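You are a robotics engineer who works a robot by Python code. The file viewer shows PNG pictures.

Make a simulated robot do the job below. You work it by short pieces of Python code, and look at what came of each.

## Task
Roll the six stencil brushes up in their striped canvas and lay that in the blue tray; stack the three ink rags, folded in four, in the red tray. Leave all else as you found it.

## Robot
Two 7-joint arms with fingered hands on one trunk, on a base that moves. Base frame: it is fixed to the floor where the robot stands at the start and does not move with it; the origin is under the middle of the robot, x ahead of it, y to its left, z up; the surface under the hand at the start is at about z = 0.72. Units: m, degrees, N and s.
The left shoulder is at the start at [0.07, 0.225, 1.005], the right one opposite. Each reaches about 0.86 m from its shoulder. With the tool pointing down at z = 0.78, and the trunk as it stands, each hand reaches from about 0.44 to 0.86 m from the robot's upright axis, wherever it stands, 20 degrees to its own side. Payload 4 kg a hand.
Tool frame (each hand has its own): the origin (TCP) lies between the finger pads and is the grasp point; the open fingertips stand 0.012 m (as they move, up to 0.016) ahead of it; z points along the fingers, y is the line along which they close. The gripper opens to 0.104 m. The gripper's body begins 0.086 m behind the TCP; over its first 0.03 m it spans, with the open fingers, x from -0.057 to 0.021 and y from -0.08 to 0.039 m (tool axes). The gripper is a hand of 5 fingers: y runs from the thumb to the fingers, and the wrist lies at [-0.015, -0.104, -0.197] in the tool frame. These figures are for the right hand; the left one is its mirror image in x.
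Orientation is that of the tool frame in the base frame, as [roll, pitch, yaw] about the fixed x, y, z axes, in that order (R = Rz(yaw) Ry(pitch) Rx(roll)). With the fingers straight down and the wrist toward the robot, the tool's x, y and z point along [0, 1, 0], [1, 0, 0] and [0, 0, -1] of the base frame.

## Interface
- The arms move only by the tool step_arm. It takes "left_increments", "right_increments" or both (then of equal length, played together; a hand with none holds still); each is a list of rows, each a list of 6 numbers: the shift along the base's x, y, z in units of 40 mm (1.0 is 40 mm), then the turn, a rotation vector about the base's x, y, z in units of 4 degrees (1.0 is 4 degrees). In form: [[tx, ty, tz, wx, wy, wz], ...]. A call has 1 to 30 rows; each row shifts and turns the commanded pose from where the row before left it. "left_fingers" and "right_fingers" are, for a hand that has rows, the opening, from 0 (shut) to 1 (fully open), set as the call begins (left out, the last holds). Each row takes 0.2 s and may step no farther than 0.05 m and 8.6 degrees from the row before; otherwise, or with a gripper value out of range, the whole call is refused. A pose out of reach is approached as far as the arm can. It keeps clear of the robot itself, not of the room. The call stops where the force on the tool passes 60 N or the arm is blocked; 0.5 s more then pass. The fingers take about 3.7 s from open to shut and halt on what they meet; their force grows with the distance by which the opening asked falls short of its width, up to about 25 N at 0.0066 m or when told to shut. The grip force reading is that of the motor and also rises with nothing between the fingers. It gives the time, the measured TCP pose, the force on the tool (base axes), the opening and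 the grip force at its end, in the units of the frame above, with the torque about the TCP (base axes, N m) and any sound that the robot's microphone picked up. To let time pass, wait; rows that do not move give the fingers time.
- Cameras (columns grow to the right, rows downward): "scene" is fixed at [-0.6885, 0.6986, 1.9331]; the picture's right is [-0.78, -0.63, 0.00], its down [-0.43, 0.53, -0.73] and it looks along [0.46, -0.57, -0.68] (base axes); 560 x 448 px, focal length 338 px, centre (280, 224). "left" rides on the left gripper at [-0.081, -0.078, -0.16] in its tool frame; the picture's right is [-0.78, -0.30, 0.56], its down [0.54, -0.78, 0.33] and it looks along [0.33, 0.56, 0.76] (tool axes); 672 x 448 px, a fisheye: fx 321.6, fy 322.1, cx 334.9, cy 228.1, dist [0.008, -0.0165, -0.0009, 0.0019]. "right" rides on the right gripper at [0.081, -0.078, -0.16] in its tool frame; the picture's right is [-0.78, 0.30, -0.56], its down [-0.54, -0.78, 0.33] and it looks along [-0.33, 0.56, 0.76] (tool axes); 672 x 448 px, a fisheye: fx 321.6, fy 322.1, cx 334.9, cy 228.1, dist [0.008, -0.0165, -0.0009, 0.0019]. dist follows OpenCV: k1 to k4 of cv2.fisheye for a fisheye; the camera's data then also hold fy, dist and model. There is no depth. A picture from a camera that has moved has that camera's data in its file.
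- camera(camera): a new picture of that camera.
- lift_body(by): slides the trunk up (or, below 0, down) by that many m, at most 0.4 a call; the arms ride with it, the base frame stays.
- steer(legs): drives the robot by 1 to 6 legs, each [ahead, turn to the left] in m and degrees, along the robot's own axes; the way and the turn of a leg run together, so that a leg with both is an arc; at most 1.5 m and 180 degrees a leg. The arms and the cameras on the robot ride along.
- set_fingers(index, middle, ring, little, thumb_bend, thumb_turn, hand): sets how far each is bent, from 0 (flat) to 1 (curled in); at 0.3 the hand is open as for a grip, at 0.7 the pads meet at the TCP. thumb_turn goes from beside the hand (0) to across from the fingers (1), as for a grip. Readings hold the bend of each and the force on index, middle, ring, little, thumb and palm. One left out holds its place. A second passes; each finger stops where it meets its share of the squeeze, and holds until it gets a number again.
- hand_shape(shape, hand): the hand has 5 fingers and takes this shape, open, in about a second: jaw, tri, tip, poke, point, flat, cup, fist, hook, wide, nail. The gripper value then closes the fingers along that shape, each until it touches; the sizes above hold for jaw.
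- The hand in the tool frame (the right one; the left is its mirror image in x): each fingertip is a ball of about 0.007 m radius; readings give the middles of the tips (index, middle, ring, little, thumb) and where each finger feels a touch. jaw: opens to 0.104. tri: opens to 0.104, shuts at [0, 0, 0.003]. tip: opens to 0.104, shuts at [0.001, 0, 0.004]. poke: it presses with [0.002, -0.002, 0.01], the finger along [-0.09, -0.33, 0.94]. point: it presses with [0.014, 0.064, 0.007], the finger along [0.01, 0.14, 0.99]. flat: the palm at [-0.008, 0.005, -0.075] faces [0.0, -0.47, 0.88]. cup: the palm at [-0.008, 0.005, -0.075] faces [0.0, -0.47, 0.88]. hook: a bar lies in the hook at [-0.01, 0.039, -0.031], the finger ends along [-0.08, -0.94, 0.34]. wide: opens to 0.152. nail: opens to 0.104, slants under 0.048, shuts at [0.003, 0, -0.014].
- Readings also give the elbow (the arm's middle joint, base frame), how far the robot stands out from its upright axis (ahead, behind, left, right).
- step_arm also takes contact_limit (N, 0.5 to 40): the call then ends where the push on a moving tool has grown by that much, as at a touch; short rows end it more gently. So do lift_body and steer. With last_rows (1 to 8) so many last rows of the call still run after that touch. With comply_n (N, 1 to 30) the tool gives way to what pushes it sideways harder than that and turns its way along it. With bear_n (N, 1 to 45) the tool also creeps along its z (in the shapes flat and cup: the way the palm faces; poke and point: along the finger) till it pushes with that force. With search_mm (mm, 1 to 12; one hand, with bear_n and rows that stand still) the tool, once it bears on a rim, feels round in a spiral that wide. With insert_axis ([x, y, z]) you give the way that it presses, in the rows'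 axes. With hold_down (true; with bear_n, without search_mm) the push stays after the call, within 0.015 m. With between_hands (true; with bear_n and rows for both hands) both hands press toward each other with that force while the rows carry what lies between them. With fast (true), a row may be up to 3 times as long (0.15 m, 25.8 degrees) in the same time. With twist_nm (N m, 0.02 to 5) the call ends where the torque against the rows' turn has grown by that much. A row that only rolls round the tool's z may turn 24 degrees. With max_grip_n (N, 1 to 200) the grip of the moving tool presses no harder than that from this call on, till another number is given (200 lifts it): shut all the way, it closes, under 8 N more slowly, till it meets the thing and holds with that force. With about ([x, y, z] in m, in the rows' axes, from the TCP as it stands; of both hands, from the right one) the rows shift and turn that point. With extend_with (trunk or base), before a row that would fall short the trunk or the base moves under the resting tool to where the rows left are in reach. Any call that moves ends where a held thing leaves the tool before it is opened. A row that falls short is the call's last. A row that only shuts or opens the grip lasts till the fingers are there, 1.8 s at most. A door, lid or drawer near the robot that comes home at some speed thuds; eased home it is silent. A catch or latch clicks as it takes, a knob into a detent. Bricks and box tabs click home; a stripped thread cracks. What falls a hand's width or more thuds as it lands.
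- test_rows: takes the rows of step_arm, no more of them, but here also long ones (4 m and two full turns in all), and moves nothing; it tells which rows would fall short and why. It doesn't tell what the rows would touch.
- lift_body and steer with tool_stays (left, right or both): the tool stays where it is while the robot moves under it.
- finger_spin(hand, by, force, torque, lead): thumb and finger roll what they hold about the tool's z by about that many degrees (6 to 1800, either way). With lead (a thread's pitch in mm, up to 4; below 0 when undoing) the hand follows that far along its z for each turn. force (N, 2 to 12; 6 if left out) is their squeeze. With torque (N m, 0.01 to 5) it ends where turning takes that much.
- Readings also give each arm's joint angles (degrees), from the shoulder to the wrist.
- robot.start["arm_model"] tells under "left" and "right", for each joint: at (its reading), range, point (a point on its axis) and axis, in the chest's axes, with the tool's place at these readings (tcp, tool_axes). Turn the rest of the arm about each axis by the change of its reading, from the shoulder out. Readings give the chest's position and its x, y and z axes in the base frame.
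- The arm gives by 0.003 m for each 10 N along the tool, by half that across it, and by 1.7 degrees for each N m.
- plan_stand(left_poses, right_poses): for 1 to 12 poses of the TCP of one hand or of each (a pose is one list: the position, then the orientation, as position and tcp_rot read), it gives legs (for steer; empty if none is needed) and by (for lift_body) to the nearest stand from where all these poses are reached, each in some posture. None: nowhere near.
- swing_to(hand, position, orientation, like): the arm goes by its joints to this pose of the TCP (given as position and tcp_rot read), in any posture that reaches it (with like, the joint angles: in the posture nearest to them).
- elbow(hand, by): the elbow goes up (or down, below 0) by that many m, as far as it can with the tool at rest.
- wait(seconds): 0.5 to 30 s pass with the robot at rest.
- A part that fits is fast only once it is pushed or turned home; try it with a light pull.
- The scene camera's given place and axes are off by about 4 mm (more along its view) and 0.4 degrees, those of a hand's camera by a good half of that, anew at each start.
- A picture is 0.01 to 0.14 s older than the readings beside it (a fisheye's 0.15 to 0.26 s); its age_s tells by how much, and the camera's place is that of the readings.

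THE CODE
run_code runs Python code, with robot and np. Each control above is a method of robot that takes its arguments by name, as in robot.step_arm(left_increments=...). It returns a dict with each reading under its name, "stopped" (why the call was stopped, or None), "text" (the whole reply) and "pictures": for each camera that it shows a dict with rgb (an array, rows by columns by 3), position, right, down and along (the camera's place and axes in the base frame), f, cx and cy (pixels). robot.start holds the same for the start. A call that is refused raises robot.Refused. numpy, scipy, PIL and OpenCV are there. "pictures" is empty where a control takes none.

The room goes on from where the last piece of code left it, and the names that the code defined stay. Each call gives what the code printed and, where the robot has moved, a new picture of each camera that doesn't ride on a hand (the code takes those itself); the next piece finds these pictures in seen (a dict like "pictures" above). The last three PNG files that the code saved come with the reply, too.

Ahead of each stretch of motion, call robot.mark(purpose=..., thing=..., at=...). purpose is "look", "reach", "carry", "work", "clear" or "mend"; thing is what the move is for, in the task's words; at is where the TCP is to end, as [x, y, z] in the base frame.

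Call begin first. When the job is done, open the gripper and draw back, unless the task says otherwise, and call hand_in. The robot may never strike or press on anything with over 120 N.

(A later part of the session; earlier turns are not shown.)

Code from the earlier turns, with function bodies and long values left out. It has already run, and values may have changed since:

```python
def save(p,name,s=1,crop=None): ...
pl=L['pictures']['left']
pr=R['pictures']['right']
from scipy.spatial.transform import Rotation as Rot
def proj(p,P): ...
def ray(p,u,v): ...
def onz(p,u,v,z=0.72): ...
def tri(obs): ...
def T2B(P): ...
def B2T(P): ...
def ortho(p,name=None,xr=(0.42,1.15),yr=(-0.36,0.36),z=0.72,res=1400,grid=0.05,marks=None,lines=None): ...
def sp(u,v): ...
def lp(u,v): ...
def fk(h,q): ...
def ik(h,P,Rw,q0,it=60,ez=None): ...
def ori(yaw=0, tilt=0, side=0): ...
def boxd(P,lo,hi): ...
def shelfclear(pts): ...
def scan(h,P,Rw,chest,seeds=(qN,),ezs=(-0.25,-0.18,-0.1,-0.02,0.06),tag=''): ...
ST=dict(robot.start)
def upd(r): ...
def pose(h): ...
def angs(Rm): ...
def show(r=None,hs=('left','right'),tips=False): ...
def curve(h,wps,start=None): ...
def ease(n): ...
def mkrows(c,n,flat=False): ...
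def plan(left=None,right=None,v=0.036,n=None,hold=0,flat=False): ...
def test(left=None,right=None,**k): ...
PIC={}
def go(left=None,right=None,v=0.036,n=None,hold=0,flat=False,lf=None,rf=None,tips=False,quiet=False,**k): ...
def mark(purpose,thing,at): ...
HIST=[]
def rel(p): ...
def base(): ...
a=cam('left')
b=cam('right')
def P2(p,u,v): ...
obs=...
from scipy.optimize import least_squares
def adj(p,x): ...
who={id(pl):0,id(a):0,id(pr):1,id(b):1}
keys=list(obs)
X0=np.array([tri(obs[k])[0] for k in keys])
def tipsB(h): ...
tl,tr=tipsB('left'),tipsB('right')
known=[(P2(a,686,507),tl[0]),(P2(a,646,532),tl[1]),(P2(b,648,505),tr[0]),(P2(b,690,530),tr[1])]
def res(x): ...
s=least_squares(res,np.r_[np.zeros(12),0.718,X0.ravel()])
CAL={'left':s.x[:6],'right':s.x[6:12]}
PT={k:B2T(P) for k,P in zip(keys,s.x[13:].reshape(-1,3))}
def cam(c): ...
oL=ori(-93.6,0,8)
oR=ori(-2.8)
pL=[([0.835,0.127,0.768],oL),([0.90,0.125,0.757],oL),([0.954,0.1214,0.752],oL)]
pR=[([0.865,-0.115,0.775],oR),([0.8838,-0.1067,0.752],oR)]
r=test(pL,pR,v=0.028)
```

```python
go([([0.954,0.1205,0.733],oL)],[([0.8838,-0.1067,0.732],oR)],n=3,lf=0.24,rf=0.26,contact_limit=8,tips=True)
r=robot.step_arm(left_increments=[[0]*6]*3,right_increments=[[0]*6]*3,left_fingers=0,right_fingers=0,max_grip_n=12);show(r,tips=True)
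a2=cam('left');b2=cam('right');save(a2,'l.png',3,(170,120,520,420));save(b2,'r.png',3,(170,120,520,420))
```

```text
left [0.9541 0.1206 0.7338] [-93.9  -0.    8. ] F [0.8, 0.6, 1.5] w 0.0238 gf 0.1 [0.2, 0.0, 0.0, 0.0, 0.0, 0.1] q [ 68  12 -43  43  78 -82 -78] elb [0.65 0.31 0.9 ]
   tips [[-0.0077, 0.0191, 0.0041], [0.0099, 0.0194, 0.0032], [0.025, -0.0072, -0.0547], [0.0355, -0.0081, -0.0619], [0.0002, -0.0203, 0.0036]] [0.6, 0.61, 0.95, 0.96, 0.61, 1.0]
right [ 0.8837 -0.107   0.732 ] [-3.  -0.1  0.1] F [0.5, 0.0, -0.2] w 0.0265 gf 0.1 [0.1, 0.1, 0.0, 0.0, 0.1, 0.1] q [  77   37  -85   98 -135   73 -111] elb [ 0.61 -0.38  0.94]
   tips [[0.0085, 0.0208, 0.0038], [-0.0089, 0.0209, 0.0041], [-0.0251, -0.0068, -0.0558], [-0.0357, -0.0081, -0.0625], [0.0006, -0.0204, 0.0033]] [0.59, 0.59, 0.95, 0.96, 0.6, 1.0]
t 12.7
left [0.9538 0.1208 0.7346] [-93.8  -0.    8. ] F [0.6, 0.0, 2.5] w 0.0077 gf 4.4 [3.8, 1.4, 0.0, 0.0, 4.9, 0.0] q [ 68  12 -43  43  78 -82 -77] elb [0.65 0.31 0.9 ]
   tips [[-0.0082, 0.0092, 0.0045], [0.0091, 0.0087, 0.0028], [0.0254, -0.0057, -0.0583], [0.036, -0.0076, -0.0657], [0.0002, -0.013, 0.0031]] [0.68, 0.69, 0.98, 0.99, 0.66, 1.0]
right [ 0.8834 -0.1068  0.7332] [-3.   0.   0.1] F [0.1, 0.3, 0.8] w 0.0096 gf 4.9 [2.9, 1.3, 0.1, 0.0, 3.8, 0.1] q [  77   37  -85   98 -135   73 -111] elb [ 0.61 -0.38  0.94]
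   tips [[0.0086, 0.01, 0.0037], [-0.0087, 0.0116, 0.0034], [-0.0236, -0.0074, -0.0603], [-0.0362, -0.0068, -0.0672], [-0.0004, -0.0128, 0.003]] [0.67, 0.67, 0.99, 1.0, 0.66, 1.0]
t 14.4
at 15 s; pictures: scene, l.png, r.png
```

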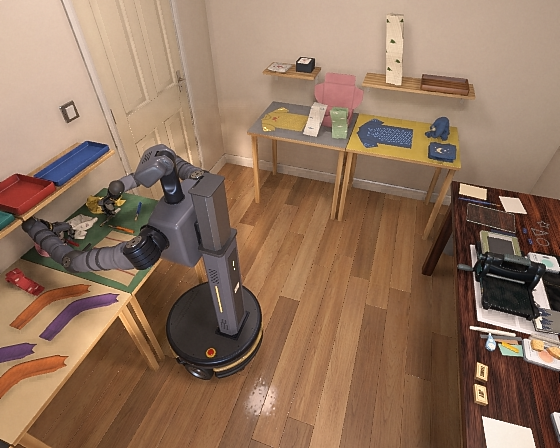

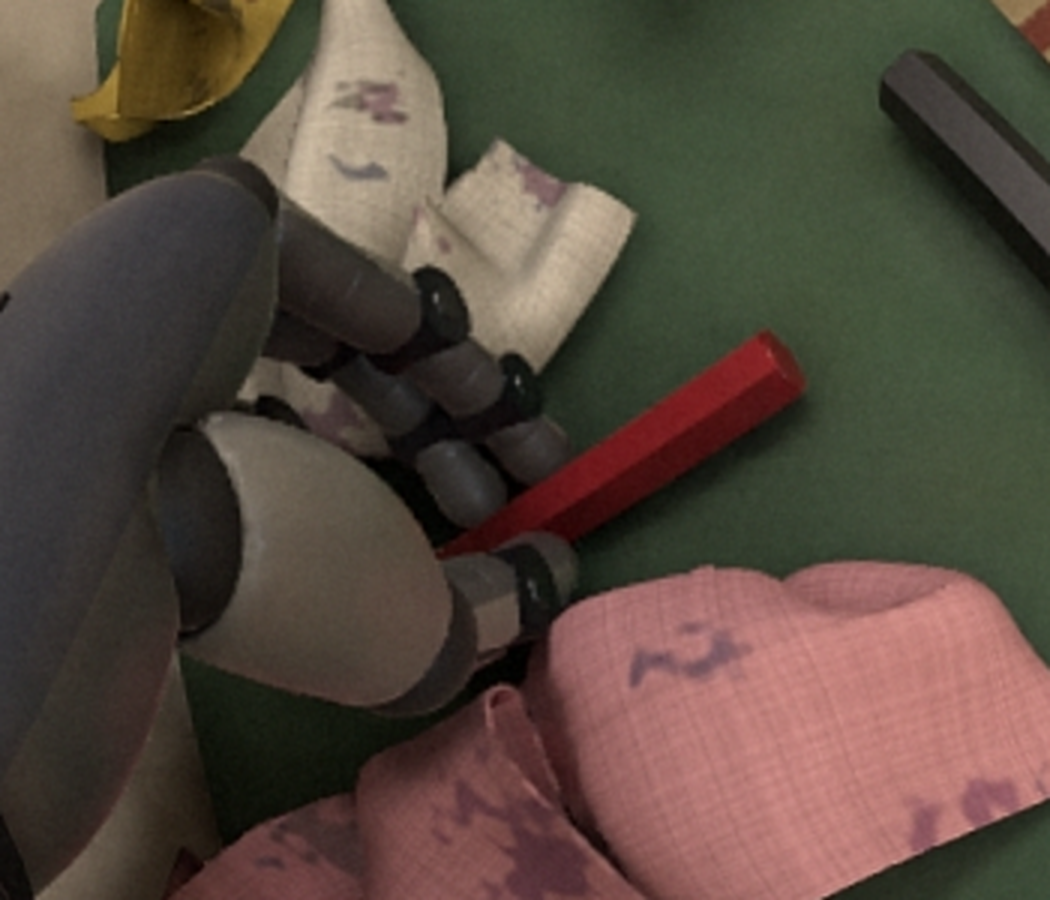

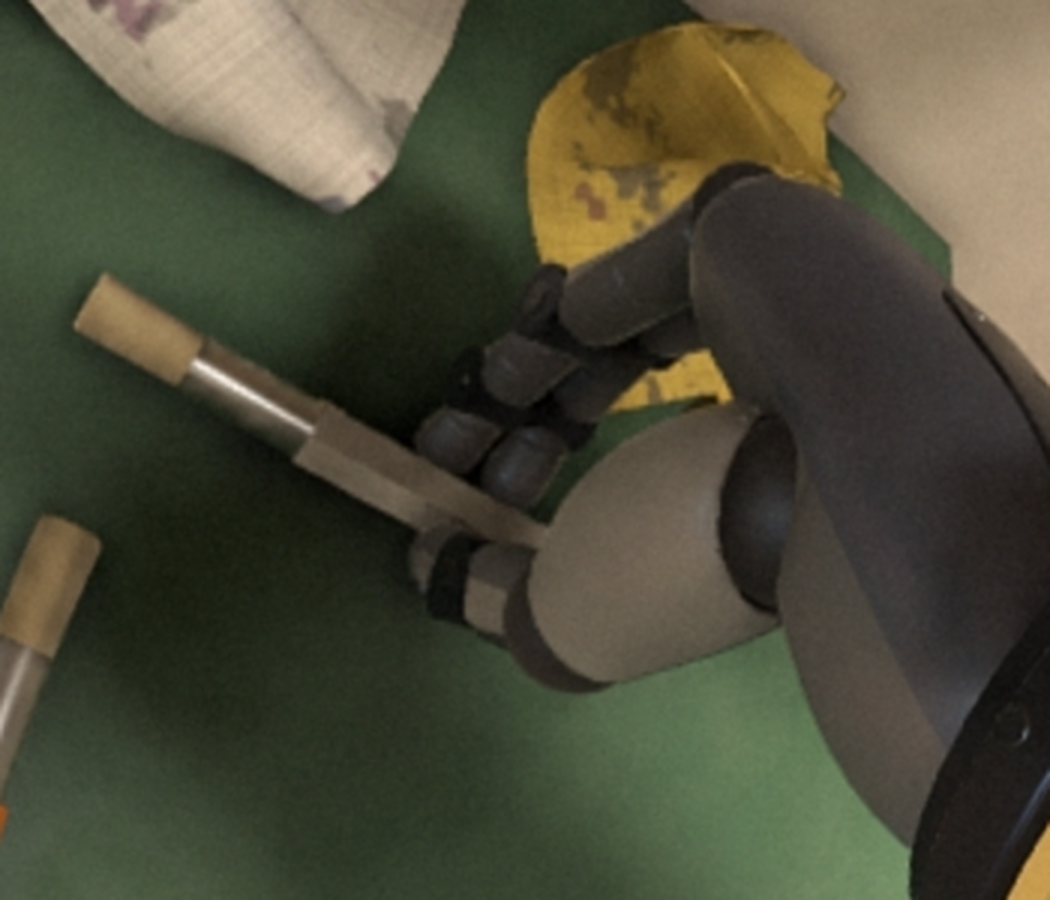

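```python
mark('carry','red stencil brush and white stencil brush',[0.80,0.14,0.775])
go([([0.954,0.1208,0.749],oL),([0.92,0.123,0.757],oL),([0.81,0.13,0.765],oL)],[([0.8834,-0.1068,0.75],oR),([0.865,-0.115,0.77],oR),([0.82,-0.15,0.78],oR)],v=0.025,tips=True)
a2=cam('left');b2=cam('right');save(a2,'l.png',2);save(b2,'r.png',2)
```

```text
STOPPED stopped in row 4 (left hand): the held thing left the tool; the commanded pose is now the measured one
left [0.9163 0.1233 0.7558] [-93.8  -0.    8. ] F [2.8, 0.1, -0.4] w 0.0 gf 9.3 [0.0, 0.0, 0.0, 0.0, 0.0, 0.0] q [ 63  18 -42  62  78 -86 -67] elb [0.63 0.35 0.87]
   tips [[-0.0087, 0.0038, 0.0042], [0.0091, 0.0038, 0.004], [0.0247, -0.0067, -0.0551], [0.0365, -0.0079, -0.0615], [0.0003, -0.007, 0.003]] [0.7, 0.71, 0.95, 0.96, 0.7, 1.0]
right [ 0.8731 -0.1115  0.7637] [-3.  -0.1  0.1] F [0.4, -0.4, 0.1] w 0.0 gf 2.6 [0.1, 0.0, 0.0, 0.1, 0.0, 0.0] q [  80   39  -84  102 -132   76 -111] elb [ 0.6  -0.39  0.96]
   tips [[0.0091, 0.0035, 0.0054], [-0.0093, 0.0033, 0.0041], [-0.0235, -0.0072, -0.0563], [-0.0369, -0.0078, -0.0612], [-0.0006, -0.0089, 0.0024]] [0.69, 0.71, 0.95, 0.96, 0.7, 1.0]
t 15.7
at 16 s; pictures: scene, l.png, r.png
```

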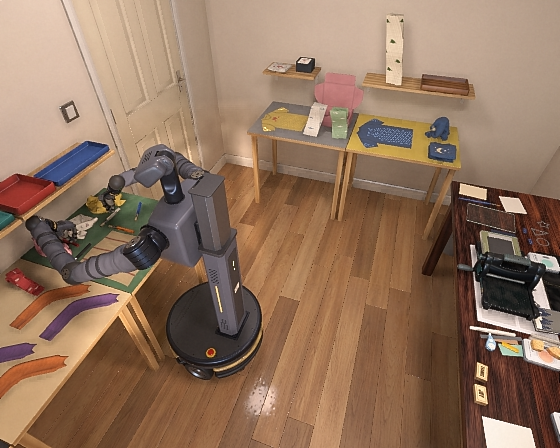

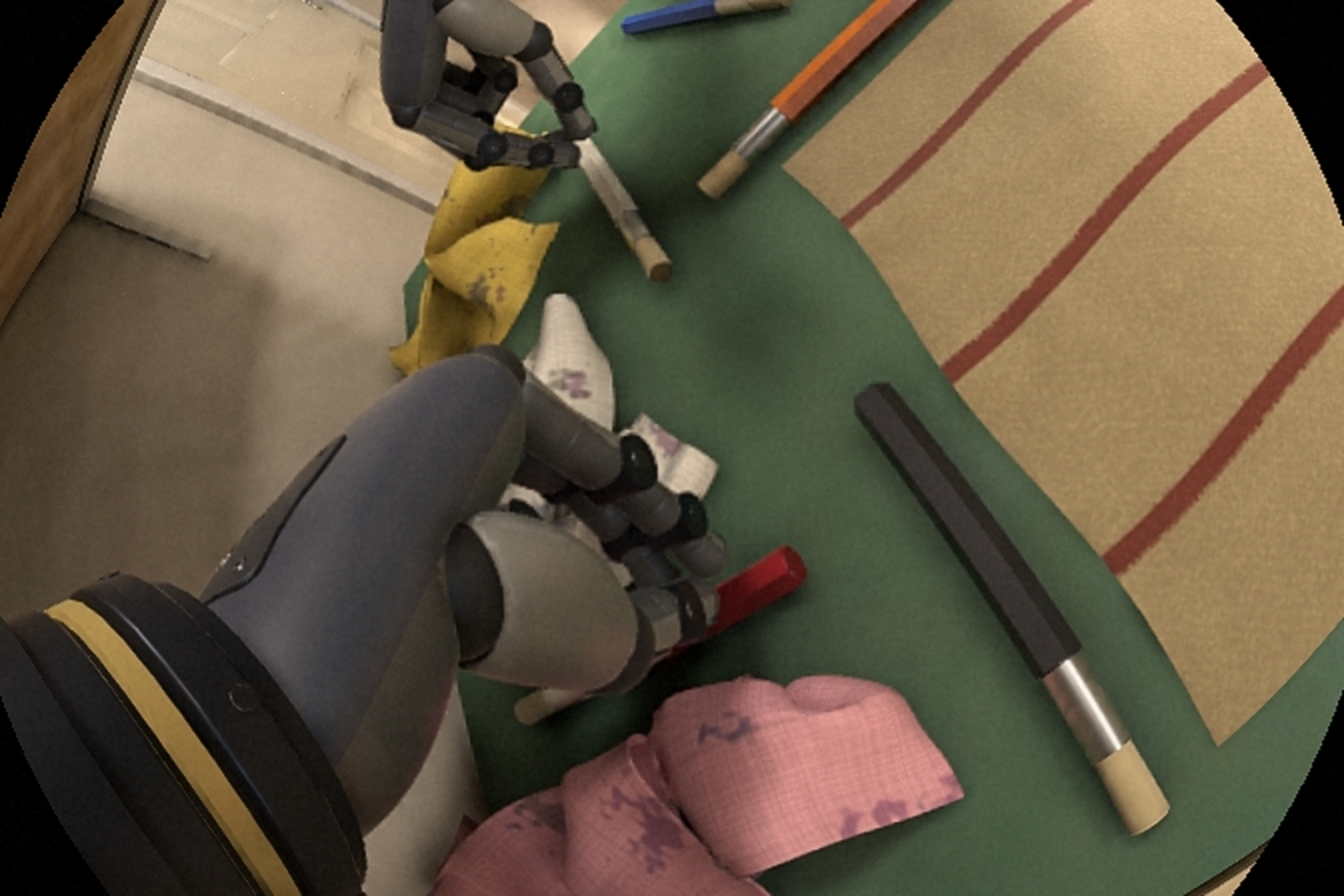

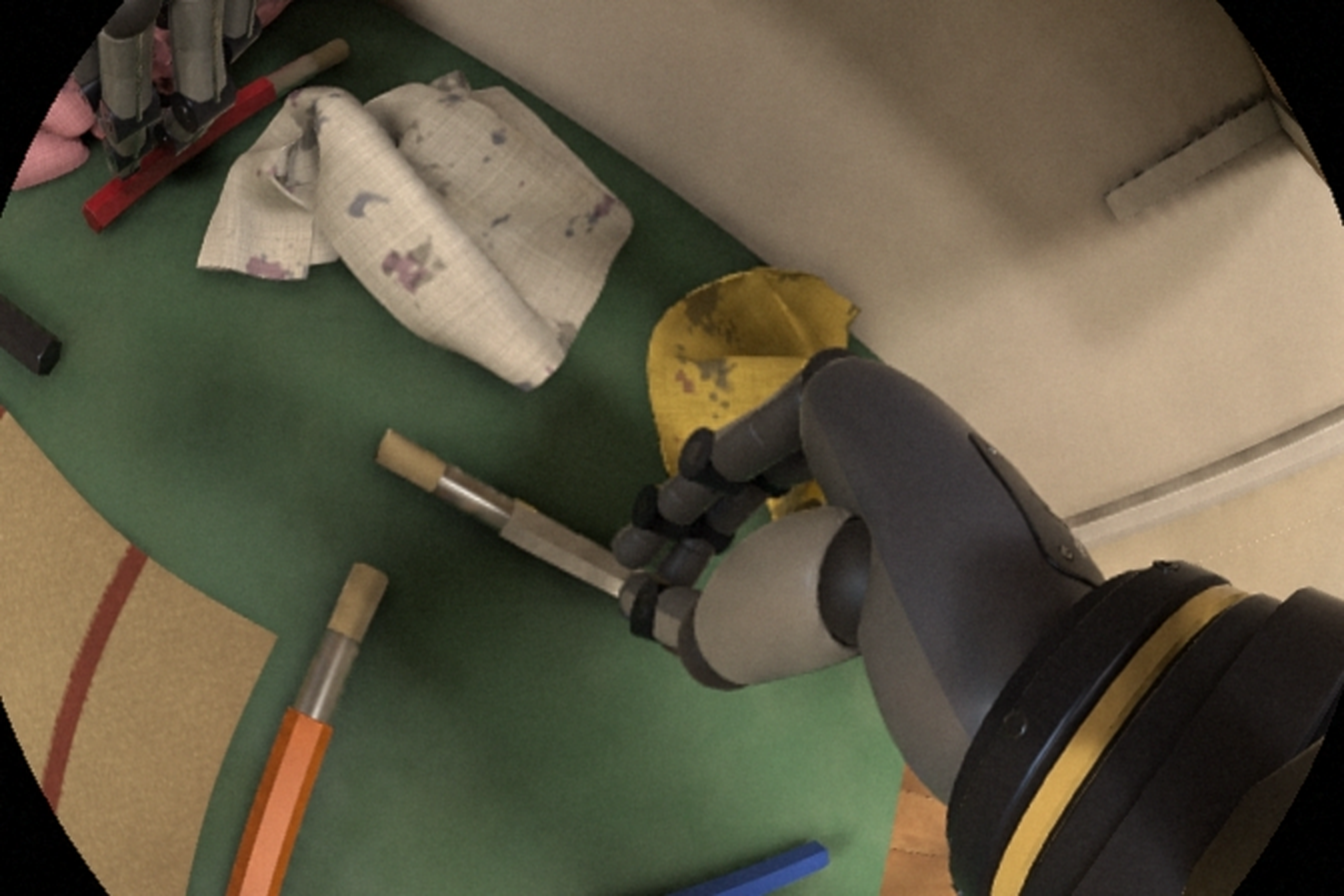

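```python
ortho(a2,'ol.png',xr=(0.8,1.1),yr=(-0.22,0.27),z=0.7262,res=2500,grid=0.02);ortho(b2,'or.png',xr=(0.8,1.1),yr=(-0.22,0.27),z=0.7262,res=2500,grid=0.02)
for k,o in {'red end':[P2(a2,795,565),P2(b2,92,218)],'red tip':[P2(a2,522,713),P2(b2,345,48)],'white tip':[P2(a2,659,271),P2(b2,383,445)]}.items():
    X,e=tri(o);print(k,np.round(B2T(X),4),e)
```

```text
red end [0.8942 0.1283 0.7253] [array([-0.,  0.]), array([0., 0.])]
red tip [1.0436 0.1109 0.7248] [array([-0.1,  0. ]), array([-0. ,  0.1])]
white tip [ 0.8824 -0.02    0.7269] [array([ 0.4, -0.2]), array([ 0.3, -0.5])]
at 16 s; pictures: ol.png, or.png
```

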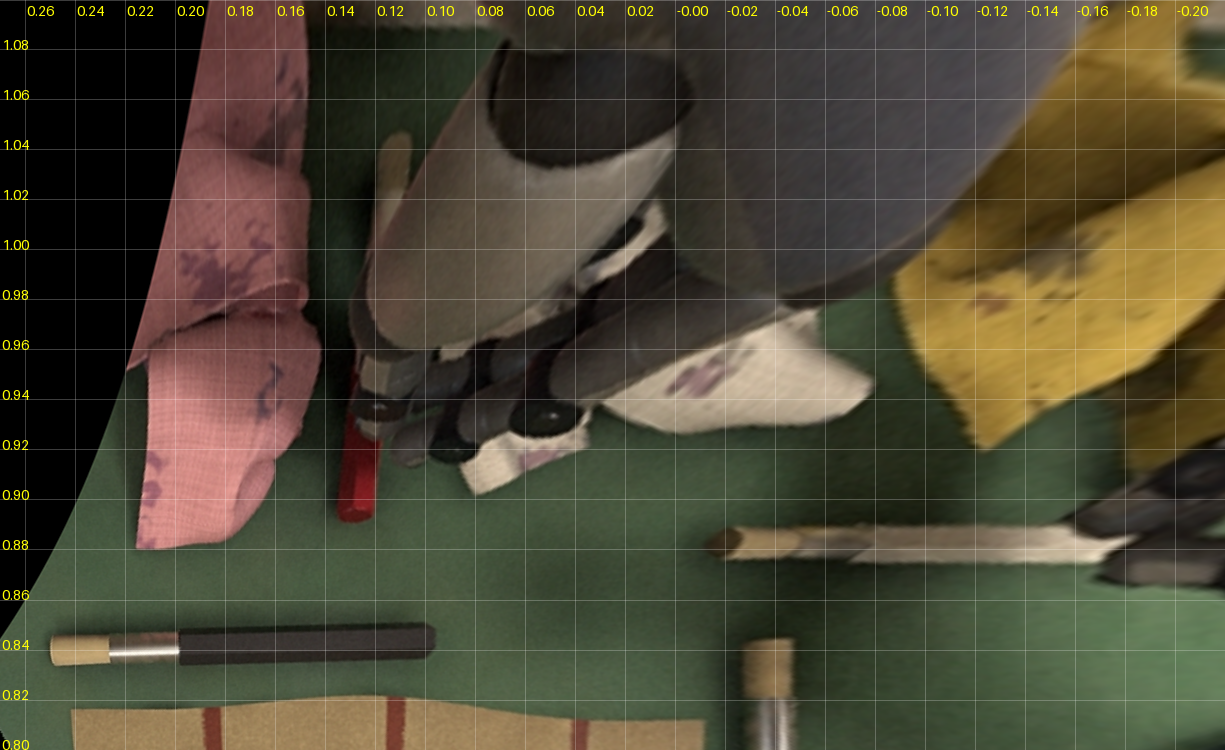

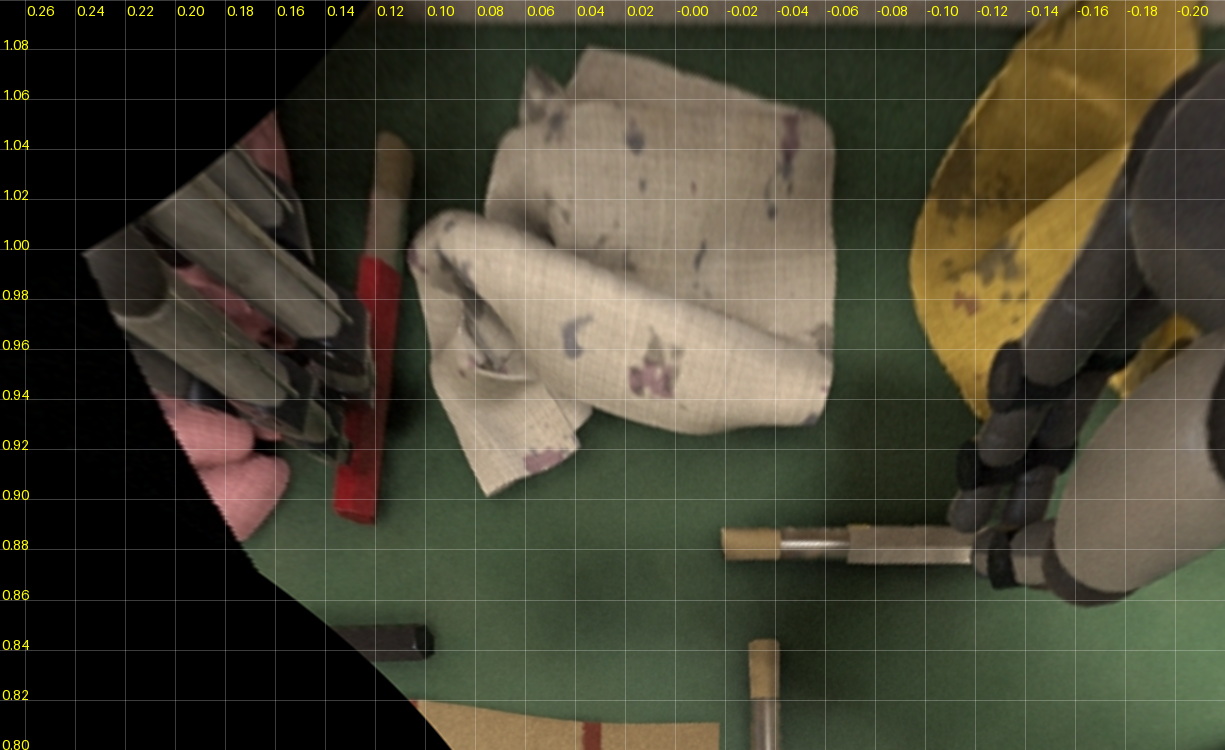

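```python
mark('mend','red stencil brush and white stencil brush',[0.9597,0.1207,0.722])
upd(robot.hand_shape(shape='nail',hand='left'));r=robot.hand_shape(shape='nail',hand='right');show(r,tips=True)
r=robot.step_arm(left_increments=[[0]*6],right_increments=[[0]*6],left_fingers=0.24,right_fingers=0.24);show(r,tips=True)
print(r['text'])
a2=cam('left');b2=cam('right');save(a2,'l.png',2);save(b2,'r.png',2)
```

```text
left [0.9161 0.1232 0.7561] [-93.8   0.    7.9] F [1.7, -0.3, -0.7] w 0.1036 gf 0.1 [0.0, 0.0, 0.1, 0.1, 0.0, 0.0] q [ 63  18 -42  62  78 -86 -67] elb [0.63 0.35 0.87]
   tips [[-0.0014, 0.0578, 0.0017], [0.0091, -0.0036, -0.0482], [0.0247, -0.0067, -0.0551], [0.0365, -0.0079, -0.0615], [0.0002, -0.0603, 0.0024]] [0.3, 0.93, 0.95, 0.96, 0.3, 0.97]
right [ 0.873  -0.1113  0.7637] [-3.  -0.1  0.1] F [0.3, -0.1, 0.1] w 0.0997 gf 0.1 [0.0, 0.1, 0.0, 0.1, 0.0, 0.1] q [  79   39  -84  102 -132   76 -111] elb [ 0.6  -0.38  0.96]
   tips [[0.002, 0.056, 0.0026], [-0.0096, -0.0045, -0.0459], [-0.0251, -0.0066, -0.059], [-0.0371, -0.0083, -0.0655], [0.0006, -0.0574, 0.0018]] [0.32, 0.93, 0.98, 0.98, 0.31, 0.98]
t 17.8
left [0.9161 0.1232 0.7561] [-93.8   0.    7.9] F [1.9, -0.3, -0.5] w 0.024 gf 0.3 [0.0, 0.0, 0.1, 0.0, 0.0, 0.0] q [ 63  18 -42  62  78 -86 -67] elb [0.63 0.35 0.87]
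   tips [[-0.0024, 0.0182, -0.0137], [0.009, -0.0038, -0.0478], [0.0251, -0.0071, -0.0551], [0.0365, -0.0079, -0.0615], [-0.002, -0.0185, -0.0152]] [0.72, 0.94, 0.95, 0.97, 0.5, 1.0]
right [ 0.873  -0.1113  0.7637] [-3.  -0.1  0.1] F [0.0, 0.0, 0.1] w 0.0257 gf 0.1 [0.0, 0.1, 0.0, 0.1, 0.0, 0.0] q [  79   39  -84  102 -132   76 -111] elb [ 0.6  -0.38  0.96]
   tips [[0.0019, 0.02, -0.0139], [-0.0088, -0.0036, -0.0469], [-0.025, -0.0067, -0.0549], [-0.0374, -0.0072, -0.0607], [0.0024, -0.0197, -0.0151]] [0.71, 0.93, 0.95, 0.96, 0.5, 1.0]
t 19.9
time_s: 19.9
left_position: [0.8164, 0.4334, 0.7561]
left_tcp_rot: [180.0, -7.9, 16.5]
left_ft_force: [1.9, -0.3, -0.5]
left_mean force: [1.88, -0.25, -0.63]
left_torque: [0.15, 0.12, -0.07]
left_gripper_width: 0.024
left_finger_force: 0.3
left_shape: nail
left_bend: [0.72, 0.94, 0.95, 0.97, 0.5, 1.0]
left_finger forces: [0.0, 0.0, 0.1, 0.0, 0.0, 0.0]
left_fingertips: [[-0.0024, 0.0182, -0.0137], [0.009, -0.0038, -0.0478], [0.0251, -0.0071, -0.0551], [0.0365, -0.0079, -0.0615], [-0.002, -0.0185, -0.0152]]
left_joint angles: [63.0, 18.1, -41.7, 61.8, 78.2, -85.5, -66.8]
left_elbow: [0.475, 0.545, 0.874]
right_position: [0.8574, 0.1985, 0.7637]
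right_tcp_rot: [-179.9, -0.1, 107.3]
right_ft_force: [0.0, 0.0, 0.1]
right_mean force: [0.17, -0.1, 0.05]
right_torque: [-0.25, 0.09, 0.04]
right_gripper_width: 0.0257
right_finger_force: 0.1
right_shape: nail
right_bend: [0.71, 0.93, 0.95, 0.96, 0.5, 1.0]
right_finger forces: [0.0, 0.1, 0.0, 0.1, 0.0, 0.0]
right_fingertips: [[0.0019, 0.02, -0.0139], [-0.0088, -0.0036, -0.0469], [-0.025, -0.0067, -0.0549], [-0.0374, -0.0072, -0.0607], [0.0024, -0.0197, -0.0151]]
right_joint angles: [79.4, 39.0, -83.8, 101.7, -132.1, 76.0, -111.3]
right_elbow: [0.7, -0.151, 0.958]
left joints allow a turn about the tool's z of: [40.0, -170.0]
right joints allow a turn about the tool's z of: [150.0, -40.0]
trunk travel left (down, up): [-0.5, 0.44]
robot x, y, heading: [0.2451, 0.1261, 20.0]
stands out: [0.69, 0.27, 0.39, 0.48]
chest position: [0.2434, 0.127, 1.0049]
chest axes: [[0.9405, 0.3398, -0.0002], [-0.3398, 0.9405, 0.0], [0.0002, 0.0, 1.0]]
at 20 s; pictures: scene, l.png, r.png
```

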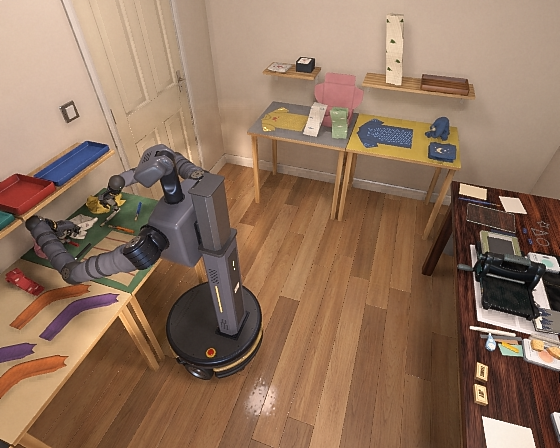

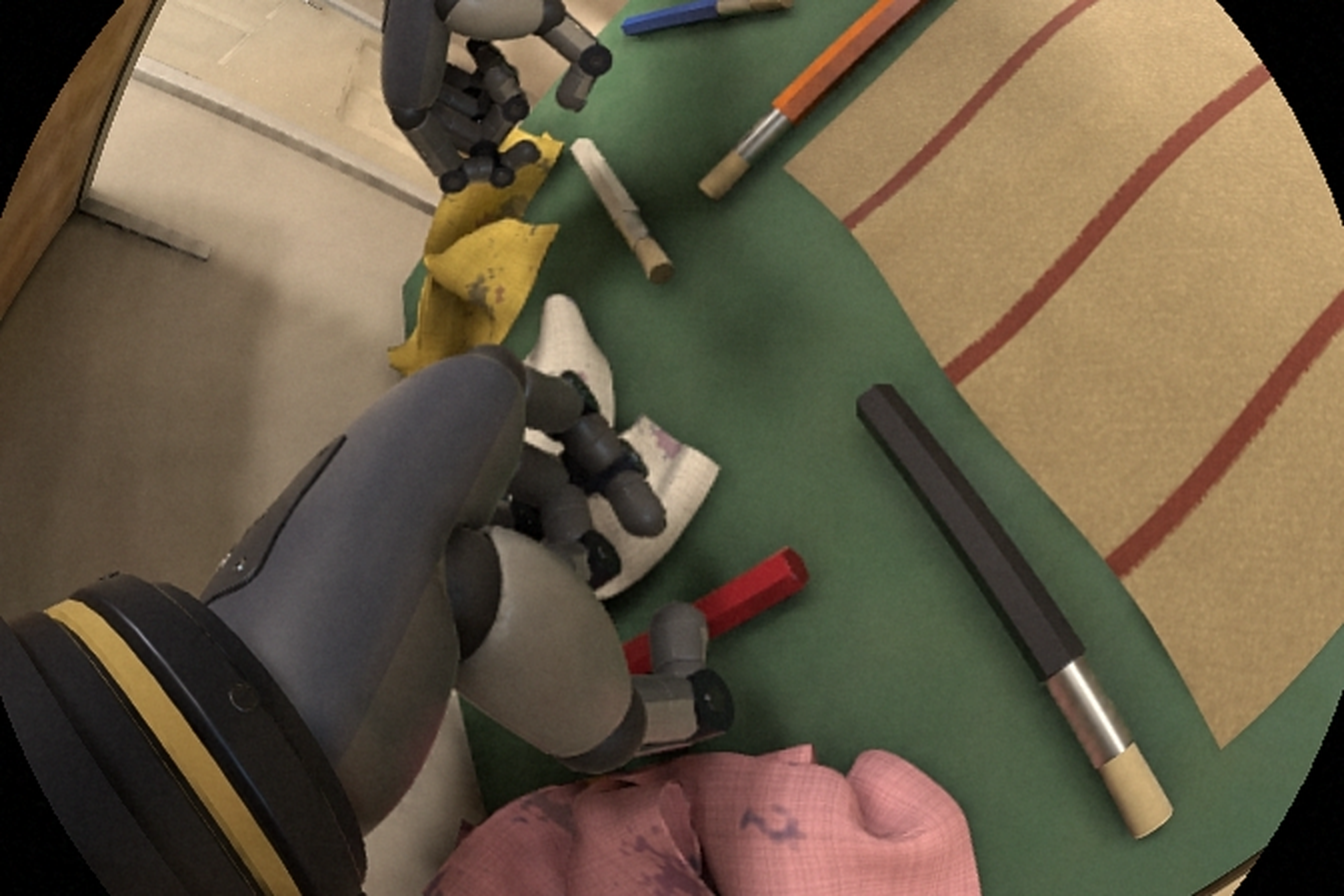

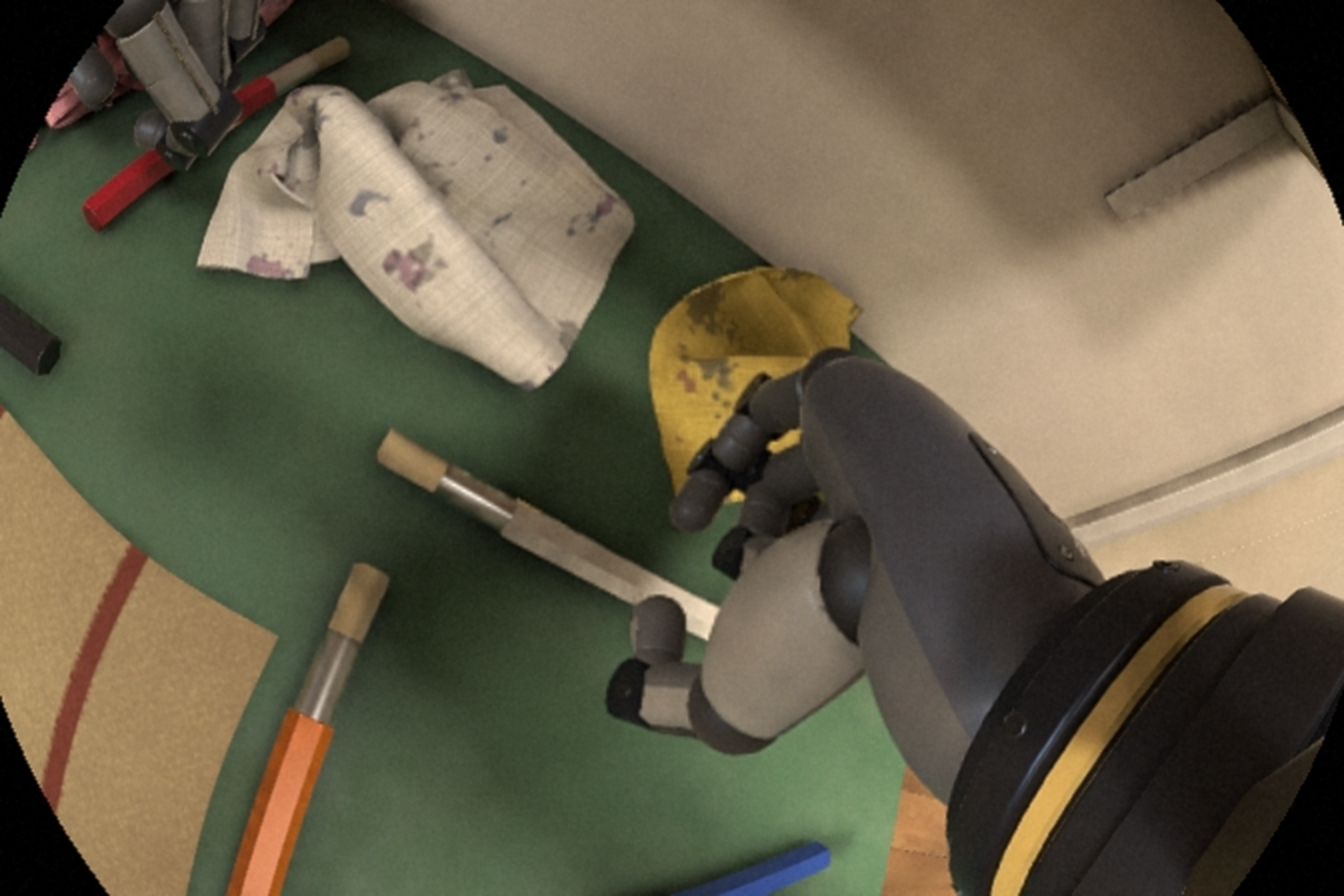

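```python
def tcp_for(h,P,Rm,off=None):
    if off is None: off=[-0.002 if h=='left' else 0.002,0,-0.0145]
    return np.array(P,float)-Rm@np.array(off)
oL=ori(-96.6,0,6);oR=ori(0)
gl=tcp_for('left',[0.9597,0.1207,0.7305],oL);gr=tcp_for('right',[0.882,-0.103,0.7305],oR)
go([(gl+[-0.004,0,0.022],oL),(gl,oL)],[(gr+[-0.002,0,0.02],oR),(gr,oR)],v=0.02)
Z=[[0]*6]
r=robot.step_arm(left_increments=Z*4,right_increments=Z*4,bear_n=3);show(r,tips=True)
r=robot.step_arm(left_increments=Z*4,right_increments=Z*4,left_fingers=0,right_fingers=0,max_grip_n=5,bear_n=3);show(r,tips=True)
print(r['text'][:300])
a2=cam('left');b2=cam('right');save(a2,'l.png',3,(170,120,520,420));save(b2,'r.png',3,(170,120,520,420))
```

```text
left [0.9631 0.1204 0.7158] [-96.6   0.1   6.2] F [1.2, -1.5, 0.3] w 0.025 gf 0.1 [0.1, 0.0, 0.0, 0.1, 0.0, 0.0] q [ 72   6 -42  26  78 -83 -88] elb [0.66 0.28 0.92]
right [ 0.8816 -0.1053  0.7164] [-0.2 -0.2  0.1] F [-0.6, -1.0, 0.1] w 0.0259 gf 0.1 [0.0, 0.0, 0.0, 0.0, 0.1, 0.0] q [  75   37  -86   98 -136   70 -113] elb [ 0.6  -0.38  0.94]
t 21.3
left [0.9634 0.1201 0.714 ] [-96.5   0.2   6.4] F [0.3, -0.3, 2.6] w 0.0248 gf 0.1 [0.3, 0.0, 0.0, 0.0, 0.1, 0.0] q [ 72   6 -42  26  78 -83 -89] elb [0.66 0.28 0.92]
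   tips [[-0.0026, 0.0195, -0.0146], [0.0095, -0.0028, -0.0477], [0.0254, -0.0071, -0.0544], [0.0365, -0.0079, -0.0615], [-0.0016, -0.0205, -0.0152]] [0.71, 0.93, 0.95, 0.96, 0.5, 1.0]
right [ 0.8818 -0.1053  0.7122] [-0.3 -0.   0.1] F [0.5, -0.8, 3.2] w 0.0263 gf 0.0 [2.4, 0.0, 0.1, 0.0, 0.4, 0.1] q [  75   37  -86   97 -136   69 -112] elb [ 0.6  -0.38  0.94]
   tips [[0.0019, 0.02, -0.0139], [-0.0088, -0.0036, -0.0469], [-0.025, -0.0067, -0.0549], [-0.0373, -0.0082, -0.0614], [0.0024, -0.0197, -0.0151]] [0.71, 0.93, 0.95, 0.96, 0.5, 1.0]
t 22.8
left [0.9634 0.1201 0.7143] [-96.5   0.1   6.3] F [0.8, -1.1, 2.3] w 0.0103 gf 5.0 [4.7, 0.0, 0.0, 0.1, 4.6, 0.0] q [ 72   6 -42  26  78 -83 -89] elb [0.66 0.28 0.92]
   tips [[-0.0028, 0.0115, -0.0142], [0.0089, -0.0042, -0.0538], [0.0251, -0.0071, -0.0618], [0.0363, -0.0069, -0.0684], [-0.003, -0.0146, -0.0149]] [0.74, 0.98, 1.0, 1.0, 0.5, 1.0]
right [ 0.8819 -0.1047  0.7125] [-0.2 -0.   0.1] F [0.6, -0.6, 3.5] w 0.0114 gf 5.2 [6.1, 0.0, 0.0, 0.1, 3.7, 0.0] q [  75   37  -86   97 -136   69 -113] elb [ 0.61 -0.38  0.94]
   tips [[0.0025, 0.0123, -0.0138], [-0.0087, -0.0041, -0.0545], [-0.025, -0.0072, -0.062], [-0.036, -0.0071, -0.0669], [0.0027, -0.0144, -0.0151]] [0.74, 0.97, 0.99, 1.0, 0.5, 1.0]
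t 24.5
time_s: 24.5
left_position: [0.8619, 0.4469, 0.7143]
left_tcp_rot: [179.9, -6.3, 13.8]
left_ft_force: [0.8, -1.1, 2.3]
left_mean force: [0.44, -1.53, 3.02]
left_torque: [0.33, -0.14, -0.1]
left_gripper_width: 0.0103
left_finger_force: 5.0
left_shape: nail
left_bend: [0.74, 0.98, 1.0, 1.0, 0.5, 1.0]
at 25 s; pictures: scene, l.png, r.png
```

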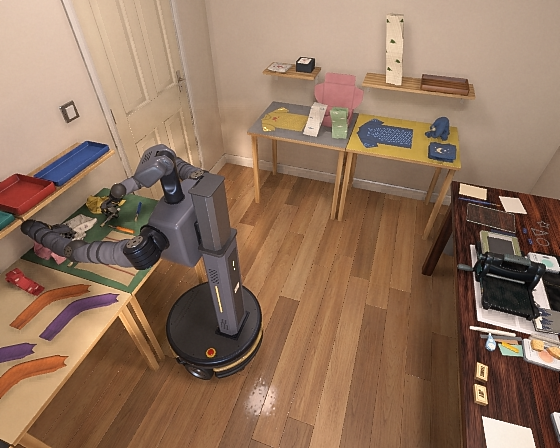

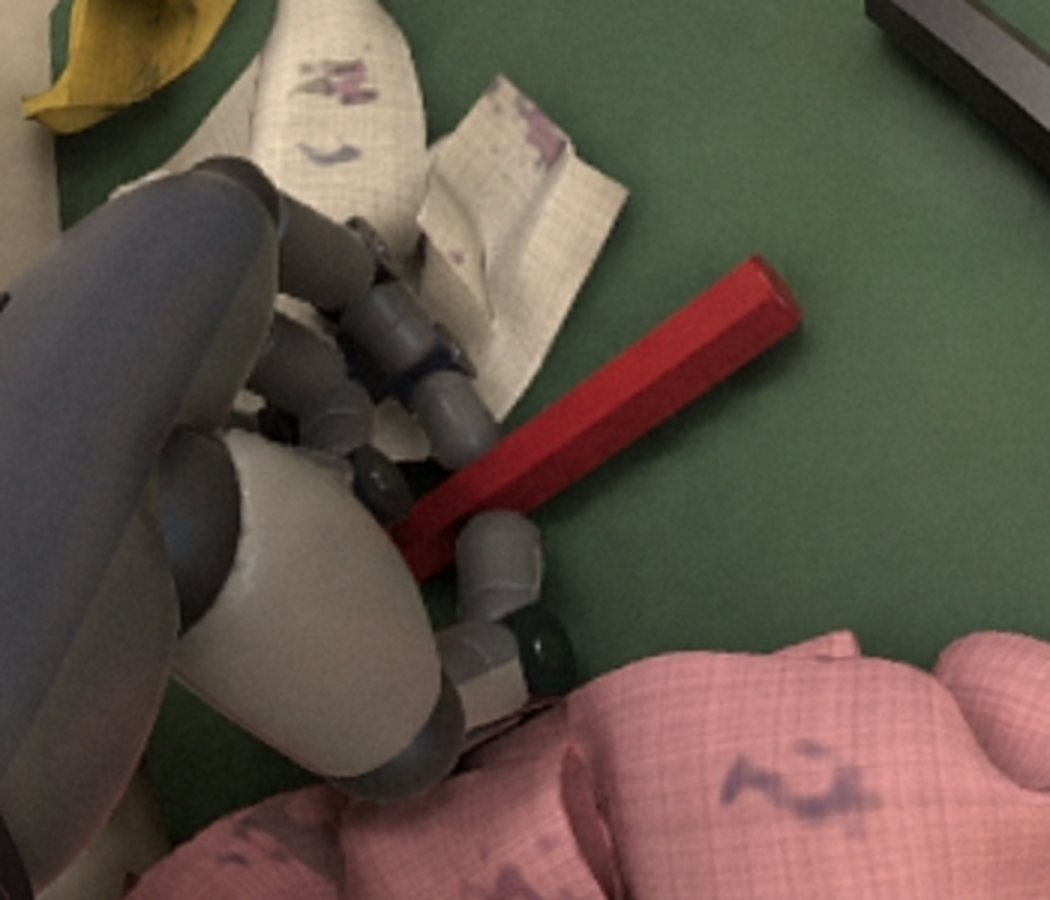

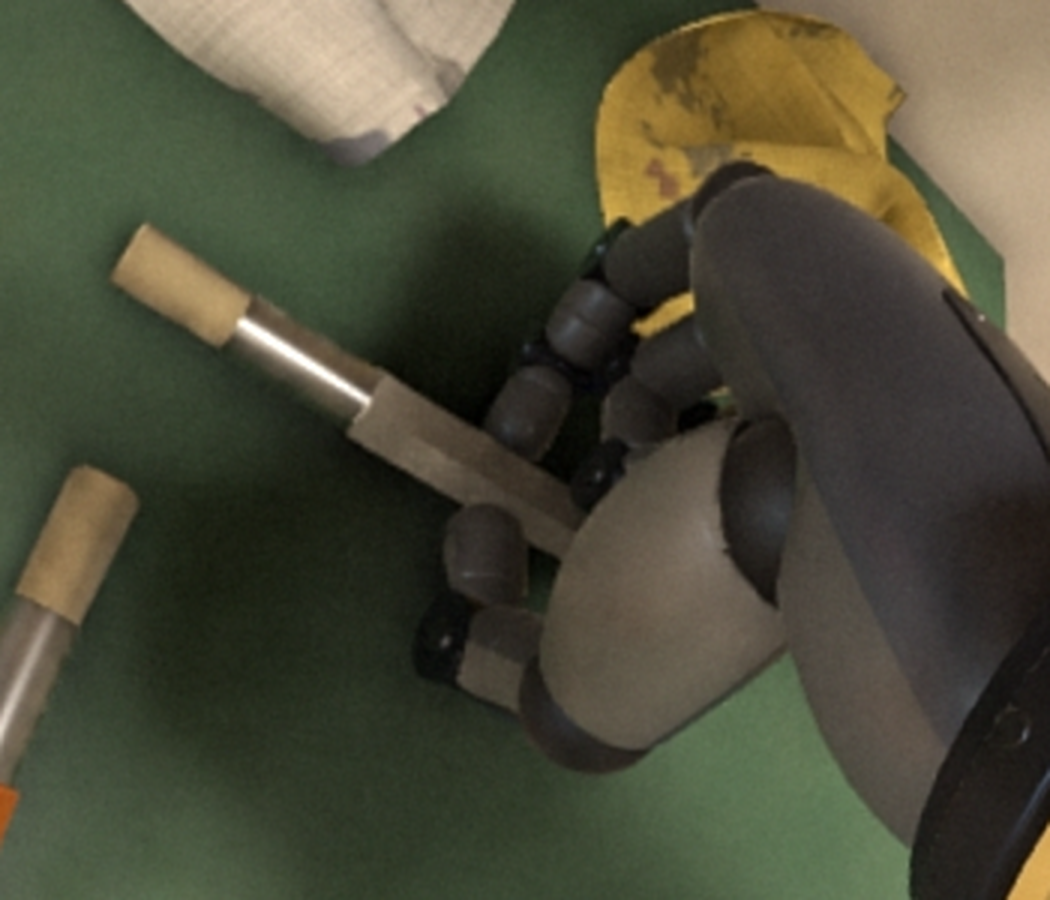

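```python
mark('carry','red stencil brush and white stencil brush',[0.82,0.13,0.76])
pl_,_=pose('left');pr_,_=pose('right')
go([(pl_+[0,0,0.024],oL)],[(pr_+[0,0,0.024],oR)],n=3,flat=True,tips=True)
a2=cam('left');b2=cam('right');save(a2,'l.png',2);save(b2,'r.png',2)
```

```text
left [0.9633 0.1201 0.7368] [-96.5  -0.2   5.6] F [1.5, -0.1, -1.7] w 0.0093 gf 4.8 [3.5, 0.0, 0.0, 0.0, 3.1, 0.1] q [ 74   6 -42  27  78 -85 -86] elb [0.66 0.28 0.93]
   tips [[-0.0028, 0.0115, -0.0142], [0.0091, -0.0029, -0.0573], [0.0251, -0.0058, -0.0641], [0.0368, -0.0062, -0.0693], [-0.003, -0.0146, -0.0149]] [0.74, 0.99, 1.0, 1.0, 0.5, 1.0]
right [ 0.8819 -0.1058  0.7349] [ 0.3 -0.1  0.1] F [0.4, 0.2, -1.2] w 0.0104 gf 5.4 [3.9, 0.1, 0.1, 0.1, 3.6, 0.0] q [  77   38  -85   98 -134   71 -114] elb [ 0.6  -0.38  0.94]
   tips [[0.0025, 0.0123, -0.0138], [-0.0085, -0.004, -0.0566], [-0.0246, -0.0045, -0.0637], [-0.0371, -0.0065, -0.0694], [0.0027, -0.0144, -0.0151]] [0.74, 1.0, 1.0, 1.0, 0.5, 1.0]
t 25.8
at 26 s; pictures: scene, l.png, r.png
```

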